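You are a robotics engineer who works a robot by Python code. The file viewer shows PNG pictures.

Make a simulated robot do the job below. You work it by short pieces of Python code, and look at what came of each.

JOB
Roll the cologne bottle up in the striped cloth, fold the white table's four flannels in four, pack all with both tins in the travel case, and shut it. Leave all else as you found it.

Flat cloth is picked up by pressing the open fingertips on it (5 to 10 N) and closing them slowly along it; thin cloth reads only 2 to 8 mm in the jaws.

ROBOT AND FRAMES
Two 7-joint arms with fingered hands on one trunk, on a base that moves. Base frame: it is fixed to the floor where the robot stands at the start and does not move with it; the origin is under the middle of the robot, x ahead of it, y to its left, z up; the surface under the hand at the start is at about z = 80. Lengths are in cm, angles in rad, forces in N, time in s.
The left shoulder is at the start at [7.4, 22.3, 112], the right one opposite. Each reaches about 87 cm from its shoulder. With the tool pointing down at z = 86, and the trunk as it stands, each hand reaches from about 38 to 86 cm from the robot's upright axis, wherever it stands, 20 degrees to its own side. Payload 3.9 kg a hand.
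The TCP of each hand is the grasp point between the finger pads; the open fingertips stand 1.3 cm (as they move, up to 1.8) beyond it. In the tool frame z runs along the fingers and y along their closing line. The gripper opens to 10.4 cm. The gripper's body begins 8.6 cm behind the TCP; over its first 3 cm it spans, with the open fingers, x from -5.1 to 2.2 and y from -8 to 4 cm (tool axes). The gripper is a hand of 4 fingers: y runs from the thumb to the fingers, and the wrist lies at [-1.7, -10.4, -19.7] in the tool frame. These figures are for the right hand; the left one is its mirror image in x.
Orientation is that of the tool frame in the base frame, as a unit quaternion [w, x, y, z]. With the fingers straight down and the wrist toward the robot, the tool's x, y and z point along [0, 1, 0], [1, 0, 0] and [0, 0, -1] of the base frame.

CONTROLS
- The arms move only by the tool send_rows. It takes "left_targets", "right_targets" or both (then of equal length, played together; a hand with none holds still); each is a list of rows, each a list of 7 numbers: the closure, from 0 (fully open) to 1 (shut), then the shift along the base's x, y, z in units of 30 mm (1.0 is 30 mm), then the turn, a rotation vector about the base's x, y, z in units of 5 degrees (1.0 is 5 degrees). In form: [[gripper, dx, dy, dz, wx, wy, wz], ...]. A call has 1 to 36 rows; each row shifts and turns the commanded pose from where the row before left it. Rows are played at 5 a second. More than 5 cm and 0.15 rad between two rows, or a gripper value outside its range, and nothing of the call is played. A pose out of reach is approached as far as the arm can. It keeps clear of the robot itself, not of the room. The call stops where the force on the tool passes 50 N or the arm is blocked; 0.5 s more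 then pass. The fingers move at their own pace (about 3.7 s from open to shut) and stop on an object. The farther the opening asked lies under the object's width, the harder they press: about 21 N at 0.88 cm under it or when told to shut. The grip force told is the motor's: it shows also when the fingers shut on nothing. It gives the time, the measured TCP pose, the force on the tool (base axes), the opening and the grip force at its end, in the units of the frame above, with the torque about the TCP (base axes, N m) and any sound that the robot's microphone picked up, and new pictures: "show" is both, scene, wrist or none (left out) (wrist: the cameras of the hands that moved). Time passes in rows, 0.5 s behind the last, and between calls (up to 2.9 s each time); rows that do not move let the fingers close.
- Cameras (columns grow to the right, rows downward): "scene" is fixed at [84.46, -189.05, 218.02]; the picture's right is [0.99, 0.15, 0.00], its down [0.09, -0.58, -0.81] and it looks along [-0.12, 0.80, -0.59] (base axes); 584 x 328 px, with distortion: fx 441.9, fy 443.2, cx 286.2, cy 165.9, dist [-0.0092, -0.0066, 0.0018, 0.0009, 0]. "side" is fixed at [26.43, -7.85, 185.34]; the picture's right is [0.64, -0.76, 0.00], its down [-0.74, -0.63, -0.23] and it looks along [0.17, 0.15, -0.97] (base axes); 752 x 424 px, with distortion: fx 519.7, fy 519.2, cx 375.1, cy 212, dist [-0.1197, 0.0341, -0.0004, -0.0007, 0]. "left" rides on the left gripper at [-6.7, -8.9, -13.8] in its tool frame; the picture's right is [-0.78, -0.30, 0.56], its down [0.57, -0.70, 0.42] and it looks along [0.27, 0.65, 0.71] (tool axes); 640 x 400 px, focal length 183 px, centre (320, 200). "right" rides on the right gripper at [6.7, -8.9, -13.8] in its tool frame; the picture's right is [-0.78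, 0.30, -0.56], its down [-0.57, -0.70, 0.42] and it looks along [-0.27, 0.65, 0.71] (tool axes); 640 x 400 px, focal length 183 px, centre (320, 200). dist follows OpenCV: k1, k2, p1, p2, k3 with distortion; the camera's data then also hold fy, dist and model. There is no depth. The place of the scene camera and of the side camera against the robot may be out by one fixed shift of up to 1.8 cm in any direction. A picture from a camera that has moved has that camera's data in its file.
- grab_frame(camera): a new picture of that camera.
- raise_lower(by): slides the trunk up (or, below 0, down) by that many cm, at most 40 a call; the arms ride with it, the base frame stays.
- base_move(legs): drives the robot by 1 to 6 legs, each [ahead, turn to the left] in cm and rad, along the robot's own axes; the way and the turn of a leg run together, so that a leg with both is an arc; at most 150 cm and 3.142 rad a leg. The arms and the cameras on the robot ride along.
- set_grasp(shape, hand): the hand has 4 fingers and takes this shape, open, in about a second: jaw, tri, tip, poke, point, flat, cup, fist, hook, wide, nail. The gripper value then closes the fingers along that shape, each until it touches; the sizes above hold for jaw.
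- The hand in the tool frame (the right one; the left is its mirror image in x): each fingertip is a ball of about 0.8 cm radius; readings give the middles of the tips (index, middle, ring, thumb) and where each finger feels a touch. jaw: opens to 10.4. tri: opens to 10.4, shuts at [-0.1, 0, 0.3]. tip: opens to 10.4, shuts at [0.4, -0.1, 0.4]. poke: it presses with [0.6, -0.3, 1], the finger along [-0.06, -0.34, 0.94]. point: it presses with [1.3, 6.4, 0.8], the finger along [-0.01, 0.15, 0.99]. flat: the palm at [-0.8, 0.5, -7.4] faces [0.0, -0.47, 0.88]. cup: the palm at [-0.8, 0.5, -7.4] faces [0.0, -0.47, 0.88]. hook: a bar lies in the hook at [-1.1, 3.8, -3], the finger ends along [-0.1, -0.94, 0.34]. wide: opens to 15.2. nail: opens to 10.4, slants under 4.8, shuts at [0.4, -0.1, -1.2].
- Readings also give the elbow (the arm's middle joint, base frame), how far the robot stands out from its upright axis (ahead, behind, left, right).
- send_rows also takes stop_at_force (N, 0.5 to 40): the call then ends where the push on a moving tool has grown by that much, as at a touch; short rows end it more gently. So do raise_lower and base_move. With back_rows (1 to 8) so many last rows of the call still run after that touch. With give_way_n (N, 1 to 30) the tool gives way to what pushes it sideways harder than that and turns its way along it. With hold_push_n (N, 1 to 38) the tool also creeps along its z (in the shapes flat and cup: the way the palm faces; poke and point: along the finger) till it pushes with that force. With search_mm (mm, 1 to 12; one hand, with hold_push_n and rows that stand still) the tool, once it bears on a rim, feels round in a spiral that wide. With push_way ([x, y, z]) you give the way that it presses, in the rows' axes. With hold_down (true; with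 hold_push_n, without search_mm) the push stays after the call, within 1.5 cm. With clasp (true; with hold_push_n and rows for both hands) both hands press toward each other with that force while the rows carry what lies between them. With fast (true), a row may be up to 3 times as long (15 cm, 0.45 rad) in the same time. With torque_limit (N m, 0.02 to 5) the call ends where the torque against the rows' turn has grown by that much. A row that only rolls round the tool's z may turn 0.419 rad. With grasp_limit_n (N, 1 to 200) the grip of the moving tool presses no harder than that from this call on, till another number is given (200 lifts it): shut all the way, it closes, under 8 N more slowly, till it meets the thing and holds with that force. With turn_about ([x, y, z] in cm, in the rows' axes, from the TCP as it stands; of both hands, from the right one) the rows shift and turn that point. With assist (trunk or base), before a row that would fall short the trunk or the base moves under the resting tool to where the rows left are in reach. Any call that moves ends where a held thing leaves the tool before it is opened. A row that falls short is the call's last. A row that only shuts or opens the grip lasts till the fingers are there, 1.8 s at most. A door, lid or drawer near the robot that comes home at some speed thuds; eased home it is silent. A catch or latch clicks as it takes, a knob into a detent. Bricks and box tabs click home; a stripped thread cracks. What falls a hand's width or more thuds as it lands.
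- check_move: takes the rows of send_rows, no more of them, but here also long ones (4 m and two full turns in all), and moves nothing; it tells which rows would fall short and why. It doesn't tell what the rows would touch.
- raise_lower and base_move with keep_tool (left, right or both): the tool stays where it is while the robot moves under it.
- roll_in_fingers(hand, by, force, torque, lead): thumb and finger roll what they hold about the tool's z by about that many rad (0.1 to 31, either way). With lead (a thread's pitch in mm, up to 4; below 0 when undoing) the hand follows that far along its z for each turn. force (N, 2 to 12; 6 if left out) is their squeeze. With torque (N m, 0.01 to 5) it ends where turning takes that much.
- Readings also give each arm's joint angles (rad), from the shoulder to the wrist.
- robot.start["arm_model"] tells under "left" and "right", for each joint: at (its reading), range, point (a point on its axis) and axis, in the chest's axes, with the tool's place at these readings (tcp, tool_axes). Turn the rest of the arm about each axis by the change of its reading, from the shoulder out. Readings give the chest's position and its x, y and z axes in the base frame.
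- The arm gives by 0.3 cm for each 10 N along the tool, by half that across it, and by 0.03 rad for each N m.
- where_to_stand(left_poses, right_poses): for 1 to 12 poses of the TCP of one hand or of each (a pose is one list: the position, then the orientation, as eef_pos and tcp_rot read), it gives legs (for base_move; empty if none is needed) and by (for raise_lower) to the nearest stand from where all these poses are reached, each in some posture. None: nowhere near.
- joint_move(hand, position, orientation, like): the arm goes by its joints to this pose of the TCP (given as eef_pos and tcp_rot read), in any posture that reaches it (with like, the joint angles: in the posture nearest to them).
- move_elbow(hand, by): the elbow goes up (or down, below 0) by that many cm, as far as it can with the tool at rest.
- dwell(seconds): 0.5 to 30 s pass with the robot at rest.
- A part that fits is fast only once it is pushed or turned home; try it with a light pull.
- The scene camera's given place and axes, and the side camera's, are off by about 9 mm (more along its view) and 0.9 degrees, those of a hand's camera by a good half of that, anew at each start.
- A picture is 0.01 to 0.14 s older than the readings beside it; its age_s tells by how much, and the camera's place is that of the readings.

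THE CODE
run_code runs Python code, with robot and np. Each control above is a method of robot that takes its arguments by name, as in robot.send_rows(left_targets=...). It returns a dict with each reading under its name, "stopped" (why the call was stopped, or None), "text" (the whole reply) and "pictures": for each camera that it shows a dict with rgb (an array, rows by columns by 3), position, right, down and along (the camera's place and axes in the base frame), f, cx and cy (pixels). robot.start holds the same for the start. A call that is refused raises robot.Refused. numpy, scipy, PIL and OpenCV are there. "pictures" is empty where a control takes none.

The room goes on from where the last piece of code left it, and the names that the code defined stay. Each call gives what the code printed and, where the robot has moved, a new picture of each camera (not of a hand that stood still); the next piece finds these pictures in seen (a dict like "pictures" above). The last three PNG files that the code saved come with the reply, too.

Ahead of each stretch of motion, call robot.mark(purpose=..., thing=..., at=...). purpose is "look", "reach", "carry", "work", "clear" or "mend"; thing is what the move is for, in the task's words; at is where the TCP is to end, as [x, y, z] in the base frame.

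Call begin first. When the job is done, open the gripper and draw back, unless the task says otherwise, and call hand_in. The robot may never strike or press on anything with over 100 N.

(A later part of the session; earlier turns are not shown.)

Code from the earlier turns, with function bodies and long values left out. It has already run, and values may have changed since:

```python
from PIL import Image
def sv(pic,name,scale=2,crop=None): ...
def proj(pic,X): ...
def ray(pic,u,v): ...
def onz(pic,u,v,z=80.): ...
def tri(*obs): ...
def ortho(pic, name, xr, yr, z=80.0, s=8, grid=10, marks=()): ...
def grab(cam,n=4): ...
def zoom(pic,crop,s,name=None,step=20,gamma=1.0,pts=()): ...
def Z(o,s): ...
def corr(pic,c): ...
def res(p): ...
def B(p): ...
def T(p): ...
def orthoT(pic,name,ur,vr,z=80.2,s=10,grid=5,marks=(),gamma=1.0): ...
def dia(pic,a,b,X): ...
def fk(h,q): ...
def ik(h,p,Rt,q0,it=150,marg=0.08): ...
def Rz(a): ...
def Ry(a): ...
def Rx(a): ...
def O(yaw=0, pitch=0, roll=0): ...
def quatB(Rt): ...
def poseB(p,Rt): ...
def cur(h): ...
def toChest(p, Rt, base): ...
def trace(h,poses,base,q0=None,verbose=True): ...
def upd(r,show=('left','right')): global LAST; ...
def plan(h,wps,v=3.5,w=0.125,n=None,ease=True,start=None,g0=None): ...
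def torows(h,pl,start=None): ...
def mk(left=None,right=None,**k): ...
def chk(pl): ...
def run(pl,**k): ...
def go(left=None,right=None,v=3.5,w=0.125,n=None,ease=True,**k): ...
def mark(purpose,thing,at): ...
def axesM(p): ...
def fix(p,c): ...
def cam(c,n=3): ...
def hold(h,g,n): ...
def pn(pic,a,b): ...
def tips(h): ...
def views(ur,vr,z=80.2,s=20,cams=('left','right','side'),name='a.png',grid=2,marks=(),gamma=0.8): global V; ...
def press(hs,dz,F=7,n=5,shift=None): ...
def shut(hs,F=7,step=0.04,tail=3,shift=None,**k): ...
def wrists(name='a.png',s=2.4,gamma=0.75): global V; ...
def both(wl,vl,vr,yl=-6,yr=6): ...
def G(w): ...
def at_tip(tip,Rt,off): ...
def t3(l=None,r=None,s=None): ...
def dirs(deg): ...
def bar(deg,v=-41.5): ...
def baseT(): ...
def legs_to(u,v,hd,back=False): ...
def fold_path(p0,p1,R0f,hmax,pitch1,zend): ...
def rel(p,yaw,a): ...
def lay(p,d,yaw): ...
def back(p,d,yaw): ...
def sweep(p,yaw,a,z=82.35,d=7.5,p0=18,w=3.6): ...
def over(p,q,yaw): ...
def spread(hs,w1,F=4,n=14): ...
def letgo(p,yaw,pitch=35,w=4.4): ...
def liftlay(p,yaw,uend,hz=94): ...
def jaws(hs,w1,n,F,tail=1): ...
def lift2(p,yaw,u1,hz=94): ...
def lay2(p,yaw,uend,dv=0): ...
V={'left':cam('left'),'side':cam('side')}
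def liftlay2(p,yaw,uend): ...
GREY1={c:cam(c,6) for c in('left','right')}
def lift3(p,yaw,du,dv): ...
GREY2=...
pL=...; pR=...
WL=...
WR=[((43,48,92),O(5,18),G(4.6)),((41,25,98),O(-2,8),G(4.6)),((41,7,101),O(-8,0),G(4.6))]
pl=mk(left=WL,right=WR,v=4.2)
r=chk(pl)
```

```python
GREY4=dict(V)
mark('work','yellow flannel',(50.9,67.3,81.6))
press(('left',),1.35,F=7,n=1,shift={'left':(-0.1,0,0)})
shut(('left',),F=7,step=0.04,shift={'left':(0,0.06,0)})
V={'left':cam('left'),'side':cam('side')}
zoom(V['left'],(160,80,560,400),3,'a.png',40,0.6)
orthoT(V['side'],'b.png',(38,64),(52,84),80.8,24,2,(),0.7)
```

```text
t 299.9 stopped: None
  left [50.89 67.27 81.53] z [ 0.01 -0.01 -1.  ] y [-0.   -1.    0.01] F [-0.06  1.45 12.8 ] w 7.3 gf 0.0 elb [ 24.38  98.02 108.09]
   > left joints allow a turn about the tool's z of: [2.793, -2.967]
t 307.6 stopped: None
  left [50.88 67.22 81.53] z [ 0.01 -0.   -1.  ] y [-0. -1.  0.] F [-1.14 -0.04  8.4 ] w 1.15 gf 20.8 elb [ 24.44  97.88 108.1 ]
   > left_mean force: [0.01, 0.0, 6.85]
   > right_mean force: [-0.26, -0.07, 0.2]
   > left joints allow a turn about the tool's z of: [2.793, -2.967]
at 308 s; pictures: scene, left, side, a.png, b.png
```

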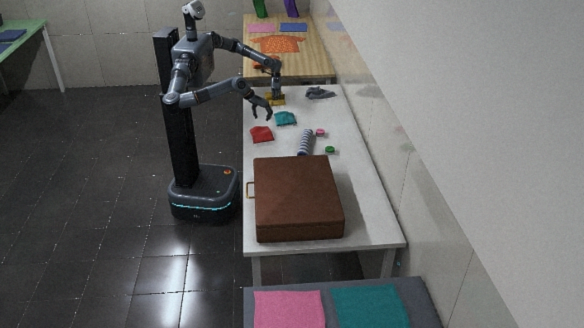

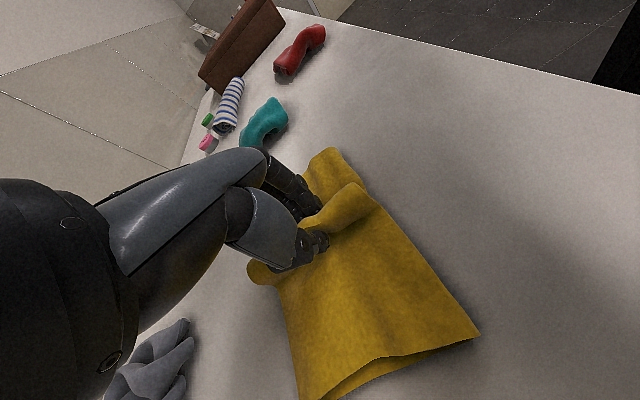

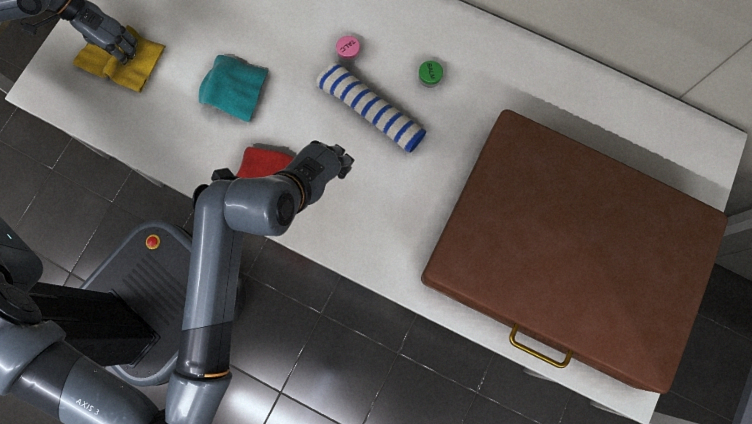

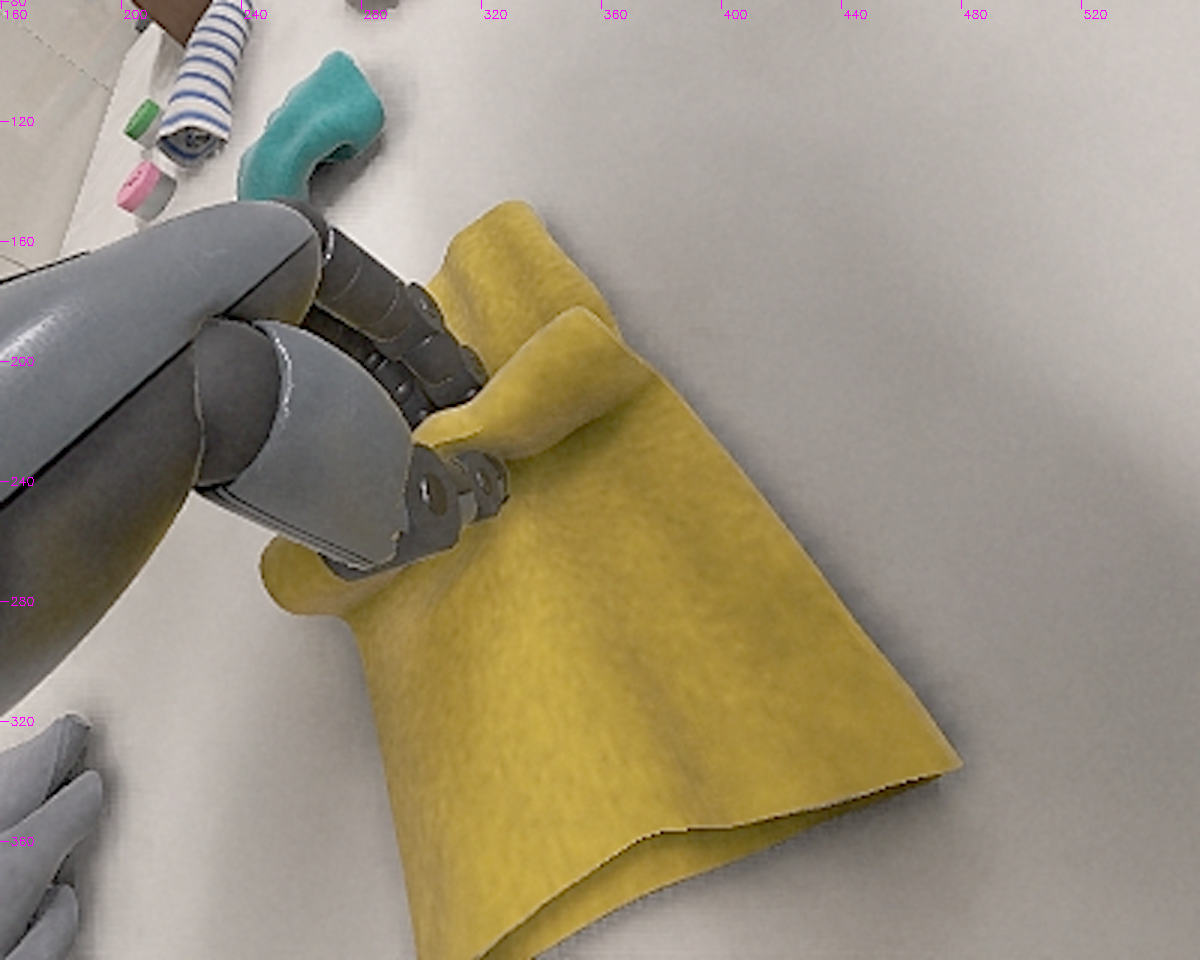

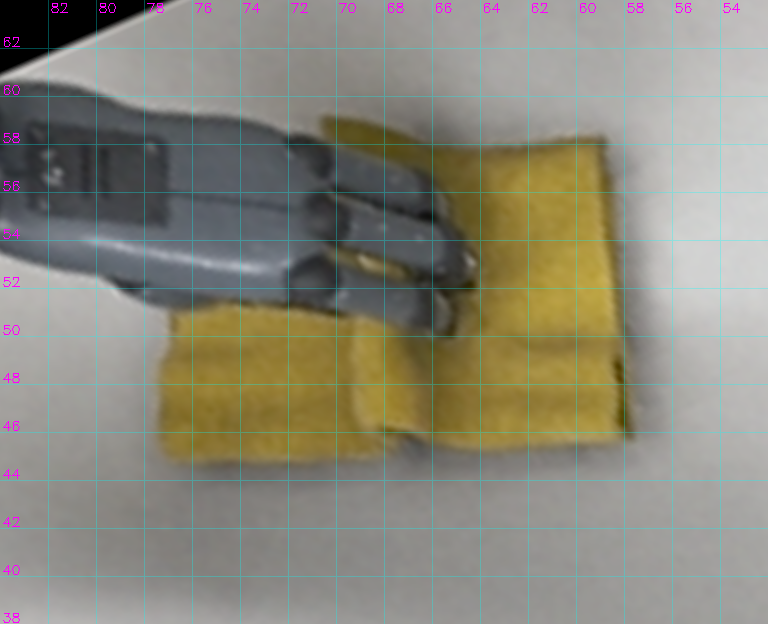

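```python
p,_=cur('left')
pl=mk(left=[(p+[0,0,5.5],O(-90),1),((49,63,93.3),O(-90,5),1),((41.5,43,95),O(-90,17),1),((39.2,31.5,93),O(-90,27),1),((39.2,32,89.5),O(-90,32),1),((39.2,35.5,86),O(-90,35),1),((39.2,40,83.6),O(-90,35),1),((39.2,43,82.9),O(-90,35),1)],v=2.8)
r=chk(pl)
if 'every row' in r['text']:
    mark('work','yellow flannel',pl['left'][-1][0])
    run(pl)
    V={c:cam(c) for c in('left','right','side')}
    zoom(V['right'],(0,20,260,320),4,'a.png',20,0.7)
    zoom(V['left'],(160,80,560,400),3,'c.png',40,0.6)
    orthoT(V['side'],'b.png',(28,54),(24,56),81,26,2,(),0.7)
```

```text
27 rows: every row is in reach
left fingertips at the last pose, as now bent (base frame): [[27.6, 49.7, 83.0], [29.4, 50.1, 83.0], [31.2, 51.0, 83.0], [27.9, 51.7, 82.0]]
t 313.4 stopped: None
  left [39.04 43.12 82.72] z [-0.01 -0.57 -0.82] y [ 0.   -0.82  0.57] F [ 0.01 -0.82  2.7 ] w 0.77 gf 20.4 elb [ 24.94  93.05 102.  ]
   > left joints allow a turn about the tool's z of: [5.236, 0.0]
at 313 s; pictures: scene, left, side, a.png, c.png, b.png
```

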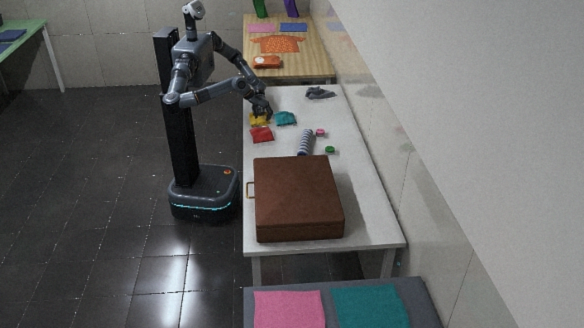

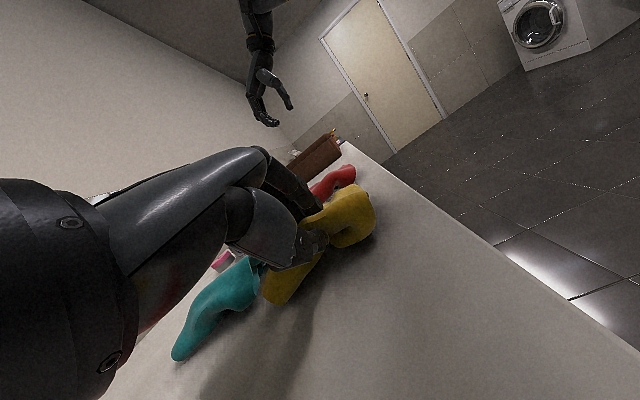

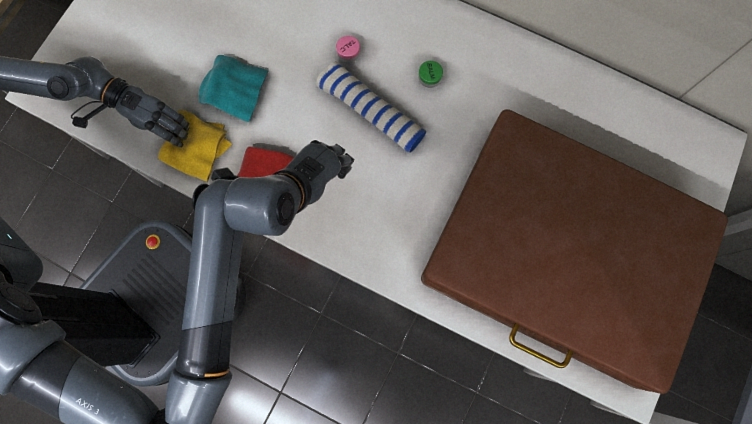

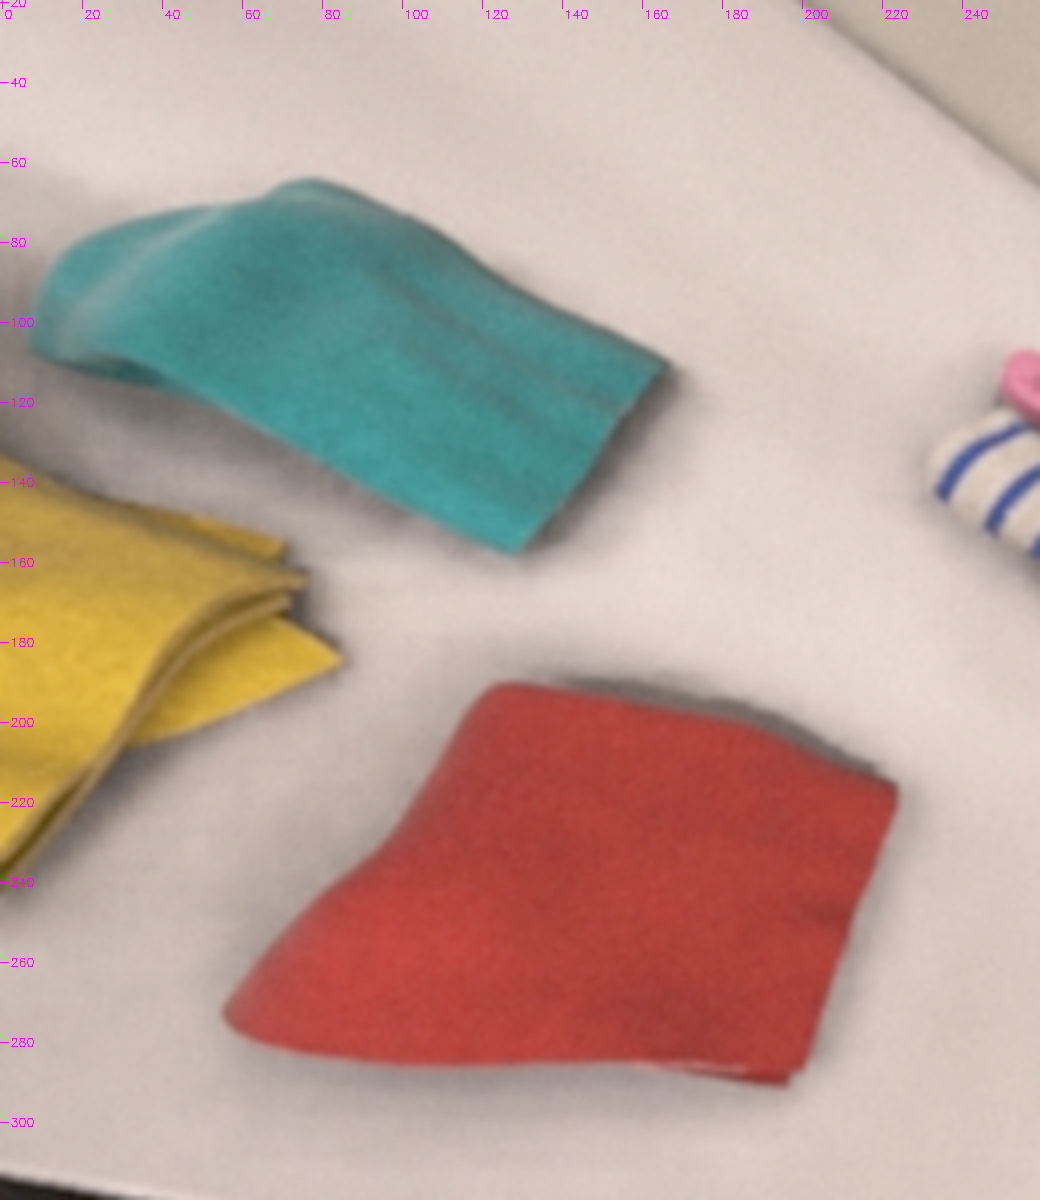

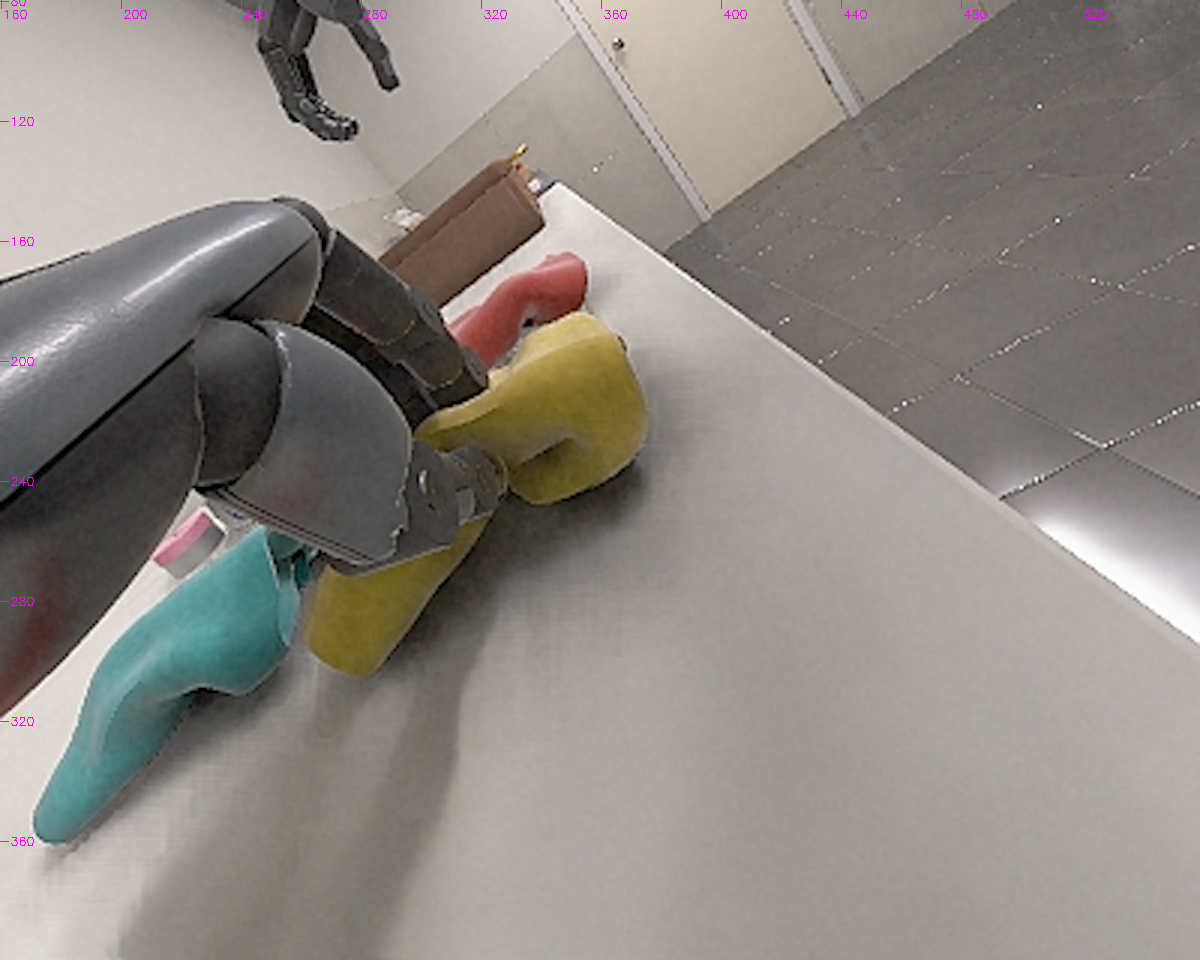

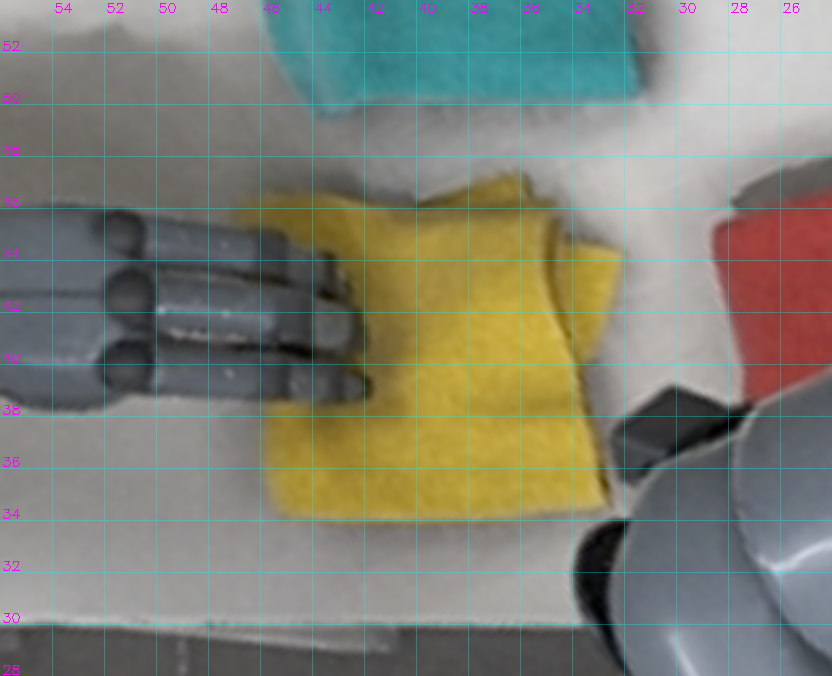

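```python
p,_=cur('left')
pl=mk(left=letgo(p,-90),v=1.6,ease=False)
r=chk(pl)
mark('clear','yellow flannel',pl['left'][-1][0])
run(pl)
V={c:cam(c,5) for c in('left','right','side')}
zoom(V['right'],(0,80,160,280),6,'a.png',20,0.7)
zoom(V['left'],(200,120,460,360),4,'c.png',40,0.6)
orthoT(V['side'],'b.png',(28,54),(24,56),81,26,2,(),0.7)
```

```text
10 rows: every row is in reach
left fingertips at the last pose, as now bent (base frame): [[26.8, 52.9, 86.8], [28.6, 53.4, 86.8], [30.3, 54.6, 86.9], [27.1, 55.0, 86.2]]
t 315.9 stopped: None
  left [39.12 46.68 86.52] z [ 0.   -0.45 -0.89] y [-0.   -0.89  0.45] F [0.5  0.39 0.3 ] w 4.22 gf 0.1 elb [ 25.97  96.09 106.49]
   > left joints allow a turn about the tool's z of: [4.712, -1.745]
at 316 s; pictures: scene, left, side, a.png, c.png, b.png
```

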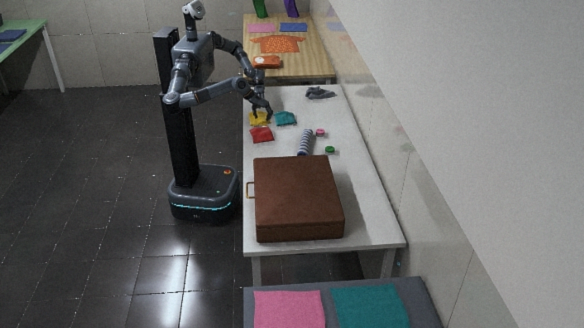

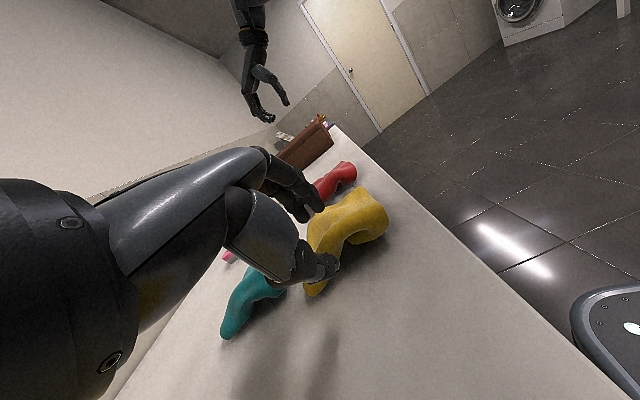

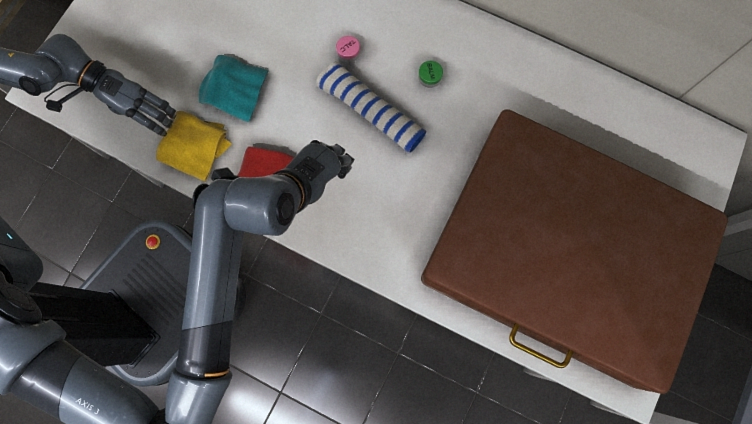

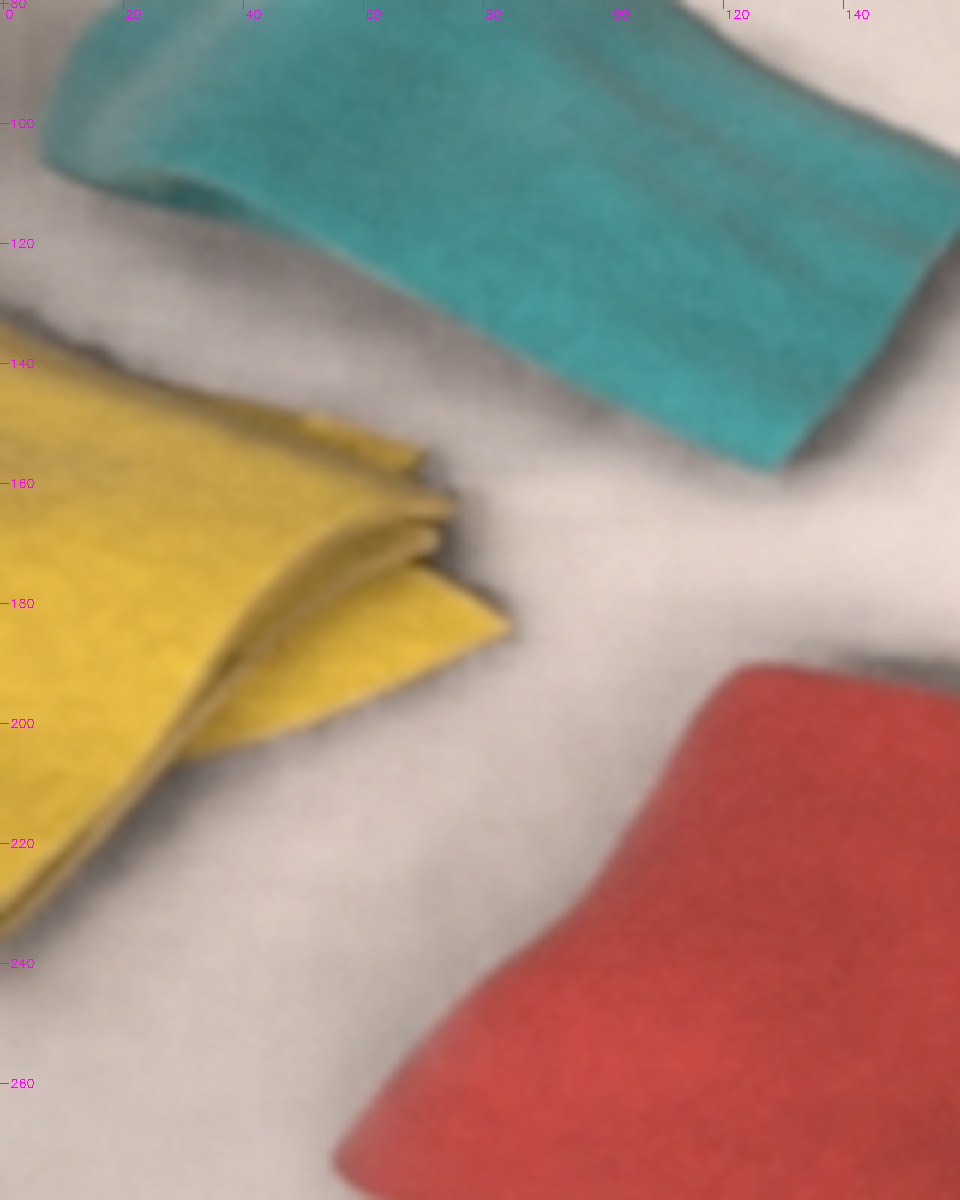

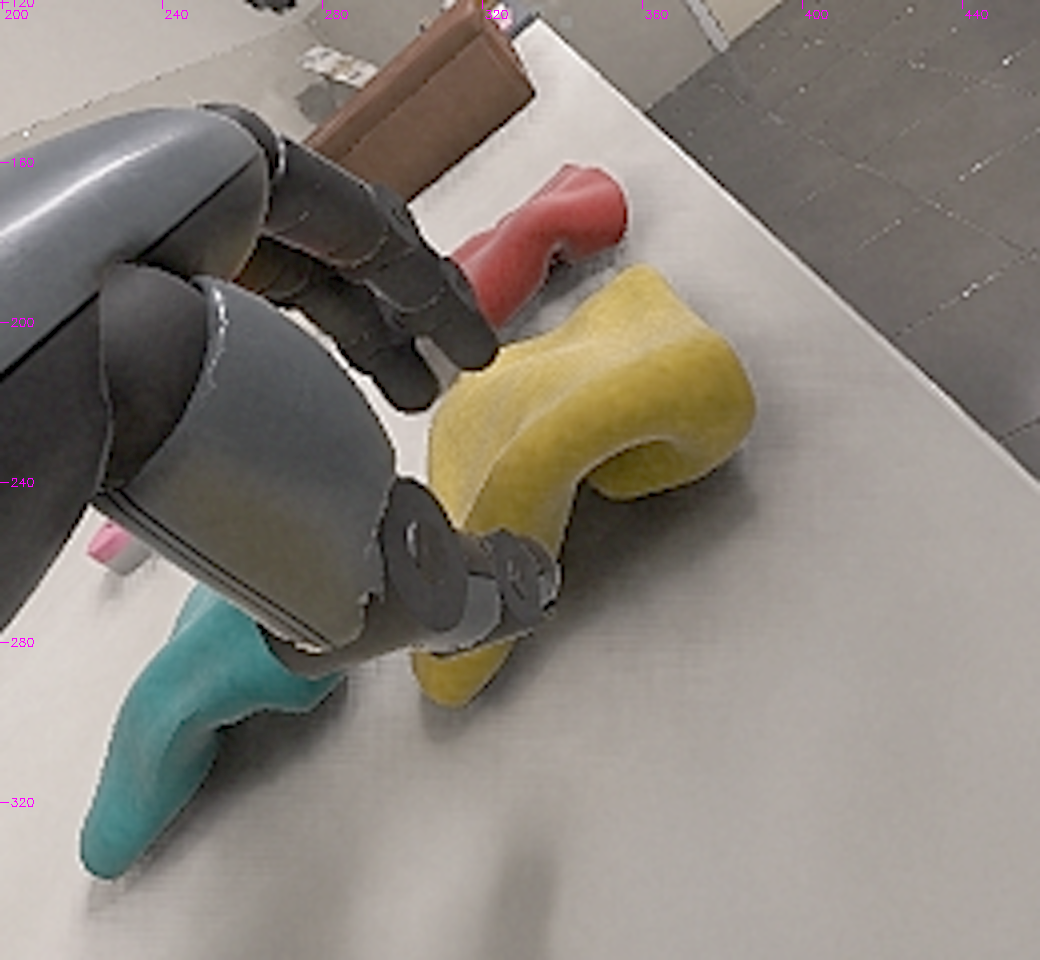

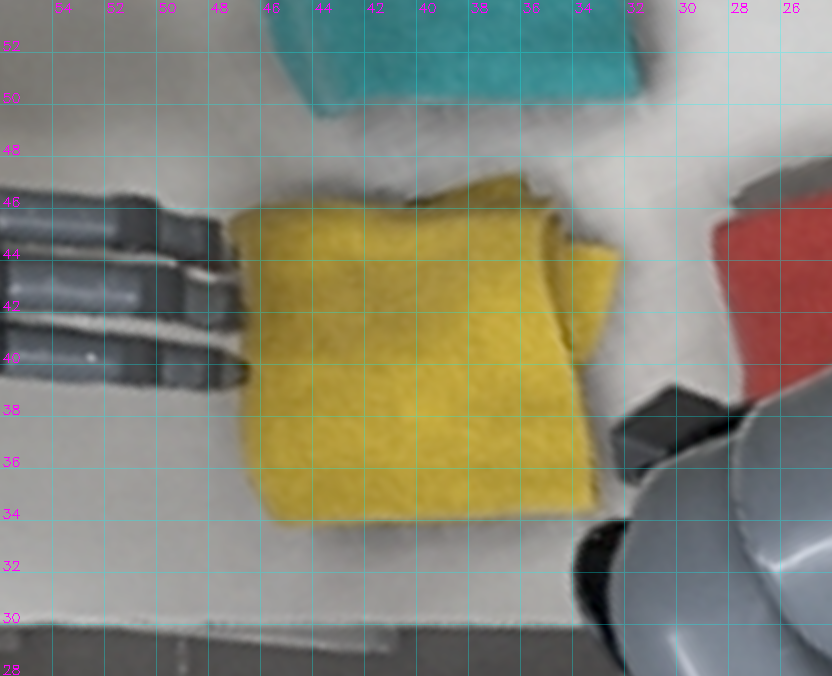

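```python
sc=cam('scene',8)
Image.fromarray(np.hstack([zoom(GREY1['left'],(250,45,340,140),10,None,10,0.6),zoom(GREY1['right'],(290,45,385,140),10,None,10,0.6)])).save('a.png')
zoom(sc,(298,78,342,106),30,'b.png',5,0.7)
ims=[orthoT(p,None,(62,98),(60,90),81,22,2,(),0.6) for p in(GREY1['left'],GREY1['right'],sc)]
Image.fromarray(np.hstack(ims)).save('c.png')
```

```text
at 316 s; pictures: a.png, b.png, c.png
```

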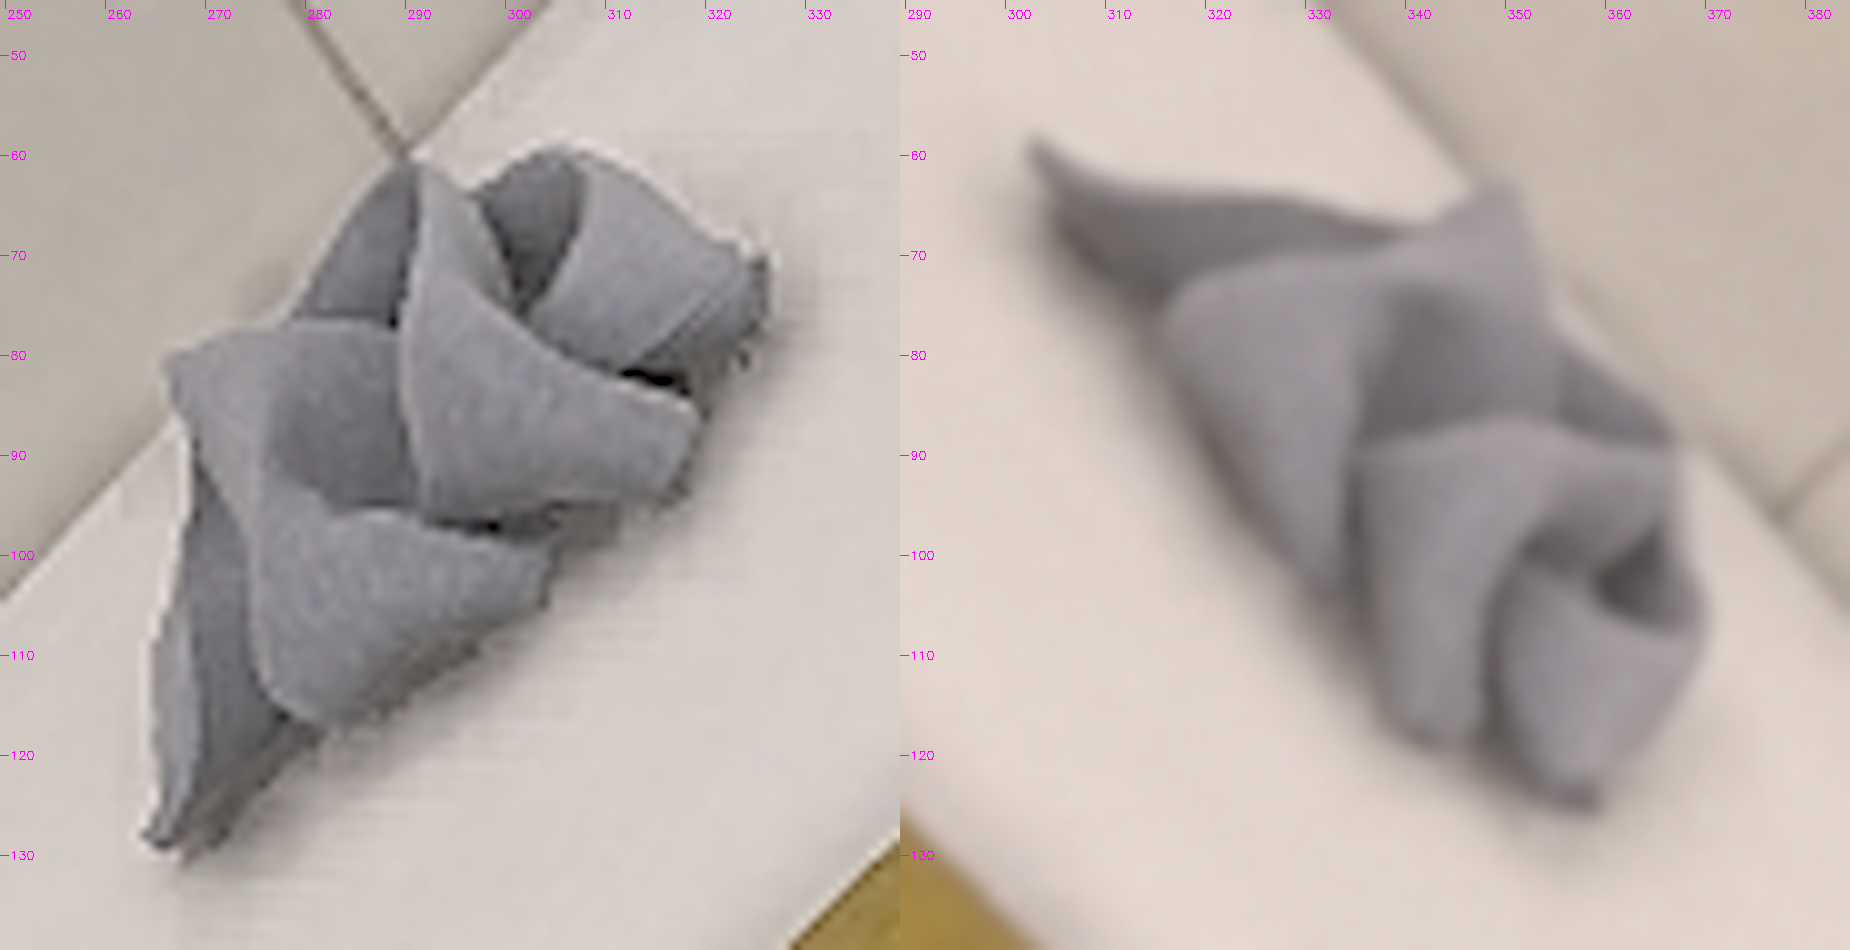

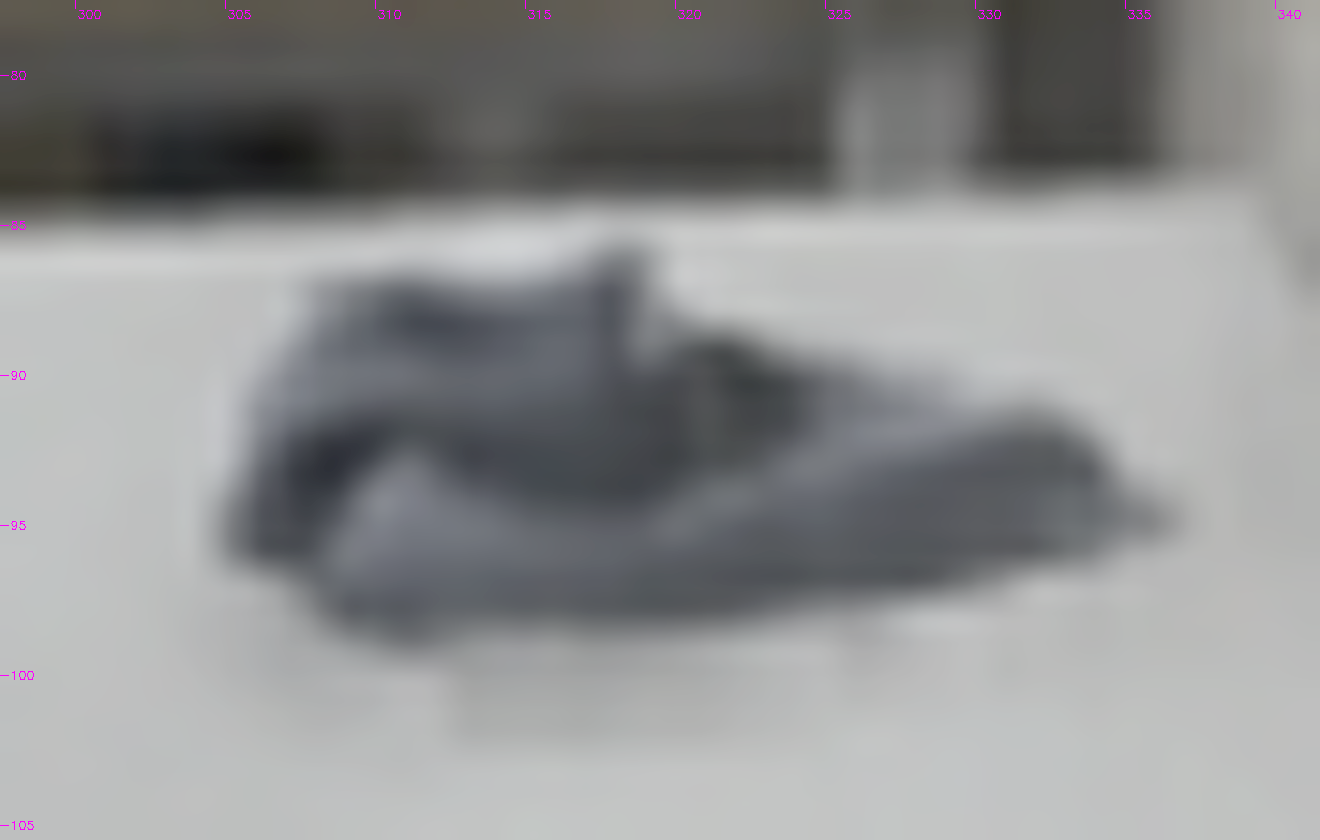

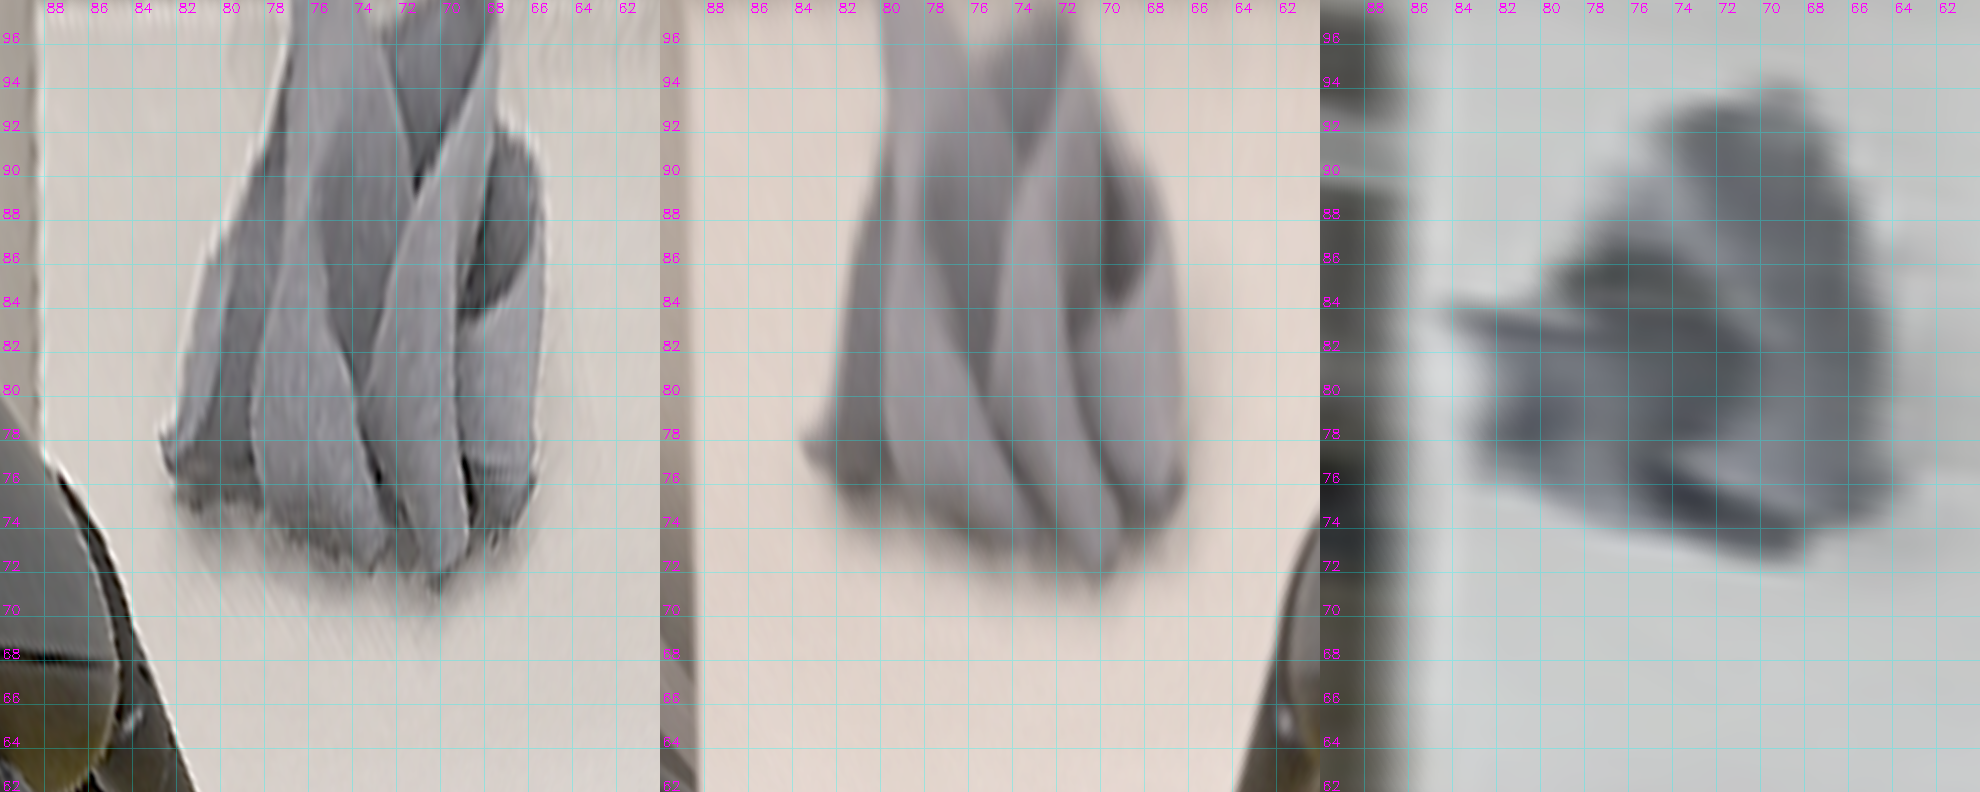

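```python
X,e=tri((GREY1['left'],267,80.5),(GREY1['right'],349.5,63),(sc,318.3,85.7));print('peak',T(X),e)
X,e=tri((GREY1['left'],264,128),(GREY1['right'],303,58.5));print('left tip',T(X),e)
pl=mk(left=[((46,57,92),O(-65,15),G(4.4)),((62,75,96),O(-20,5),G(4.4)),((72,81,96),O(-5,0),G(4.4))],v=4.2)
r=chk(pl)
if 'every row' in r['text']:
    mark('reach','grey flannel',pl['left'][-1][0])
    run(pl)
    GL=cam('left',6)
    zoom(GL,(220,60,460,300),5,'a.png',20,0.6)
    orthoT(GL,'b.png',(66,98),(58,90),82,30,2,(),0.6)
```

```text
peak [82.37 75.96 85.43] [0.39, 0.55, 0.43]
left tip [73.37 81.8  82.74] [0.02, 0.02]
16 rows: every row is in reach
left fingertips at the last pose, as now bent (base frame): [[54.3, 95.0, 95.6], [54.1, 97.0, 95.6], [53.8, 99.1, 95.9], [48.3, 95.0, 95.7]]
t 319.5 stopped: None
  left [72.01 81.   96.01] z [-0.01 -0.01 -1.  ] y [ 1.   -0.09 -0.  ] F [ 0.02  0.51 -0.4 ] w 4.26 gf 0.2 elb [ 29.2   96.57 112.51]
   > left joints allow a turn about the tool's z of: [1.396, -2.094]
at 319 s; pictures: scene, left, side, a.png, b.png
```

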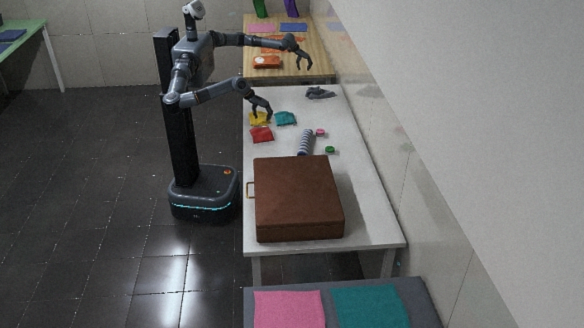

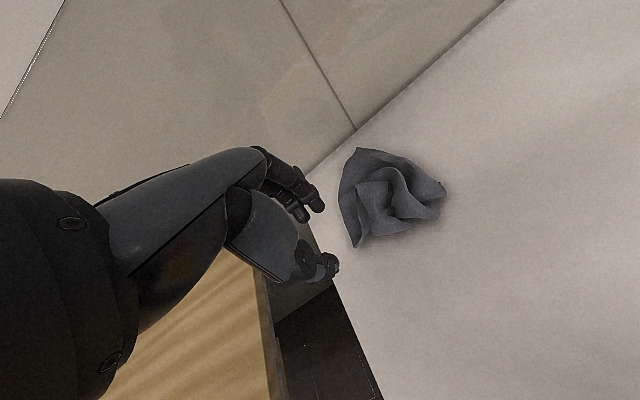

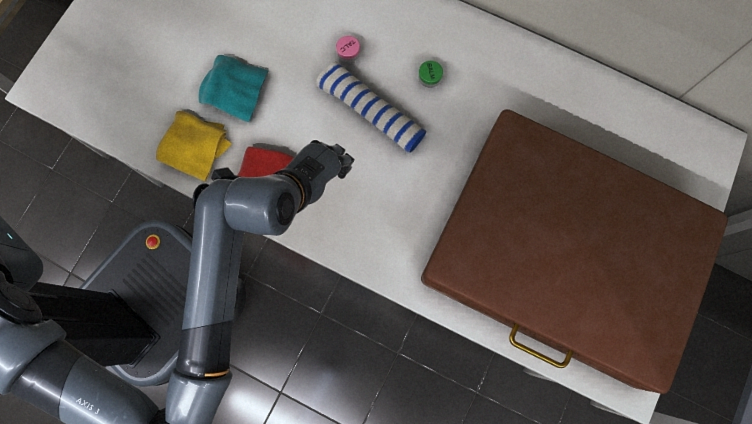

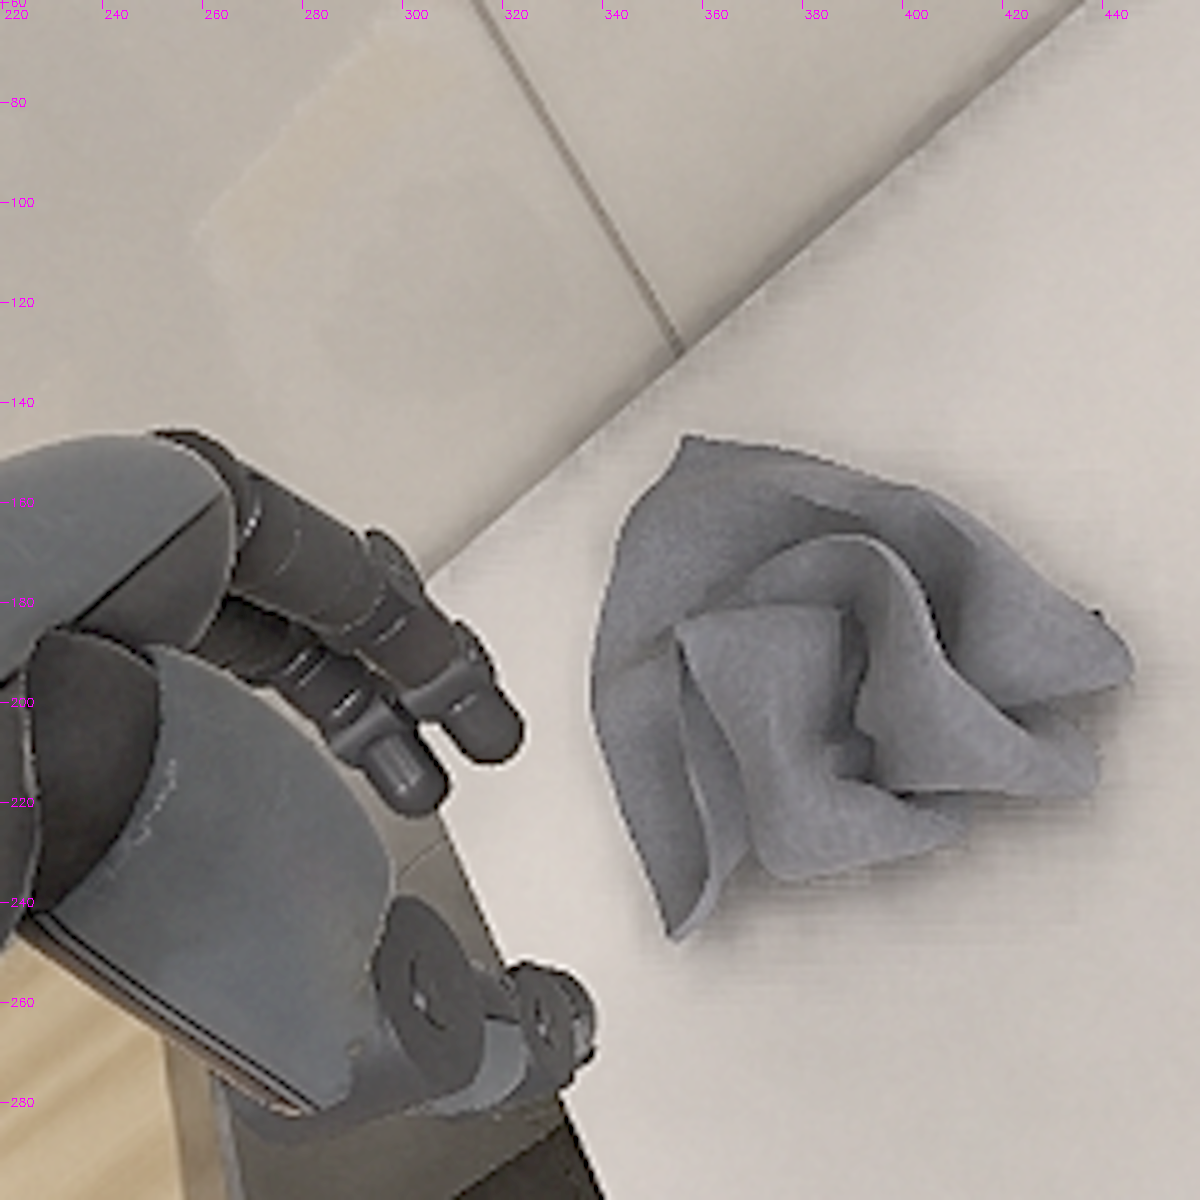

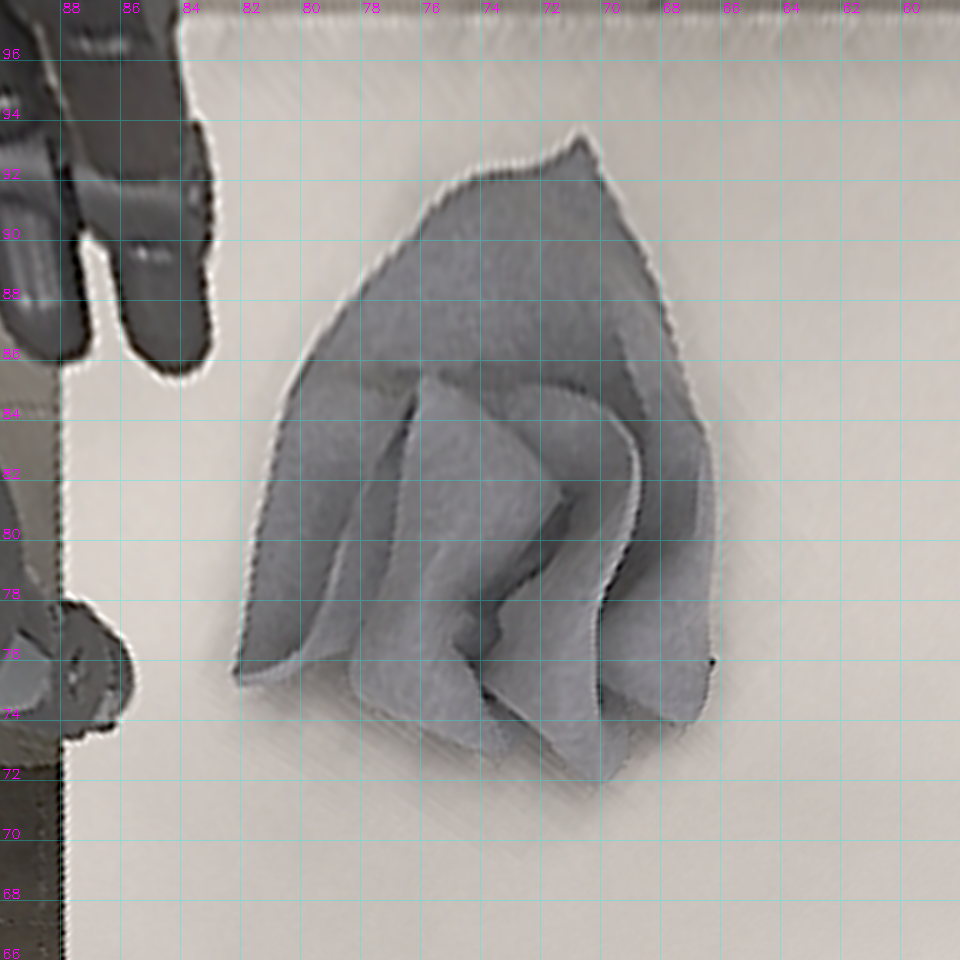

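```python
def enh(pic,crop,s,lo=None,hi=None,step=10):
    x0,y0,x1,y1=crop;g=pic['rgb'][y0:y1,x0:x1].astype(float).mean(2)
    lo=np.percentile(g,0.5) if lo is None else lo;hi=np.percentile(g,45) if hi is None else hi
    p=dict(pic);G_=np.clip((pic['rgb'].astype(float).mean(2)-lo)/(hi-lo),0,1)*255
    p['rgb']=np.repeat(G_[:,:,None],3,2).astype(np.uint8)
    return zoom(p,crop,s,None,step,1.0)
GL=cam('left',16)
g=GL['rgb'][150:240,340:440].mean(2);print(np.percentile(g,[1,10,30,50,70]))
Image.fromarray(enh(GL,(330,138,455,256),11,lo=20,hi=105)).save('a.png')
Image.fromarray(np.hstack([enh(GREY2['left'],(310,160,390,225),10,20,120),enh(GREY2['right'],(195,132,290,197),10,30,150)])).save('b.png')
Image.fromarray(enh(GREY4['left'],(110,305,220,400),10,20,120)).save('c.png')
```

```text
[24.33 47.33 64.   74.33 86.67]
at 319 s; pictures: a.png, b.png, c.png
```

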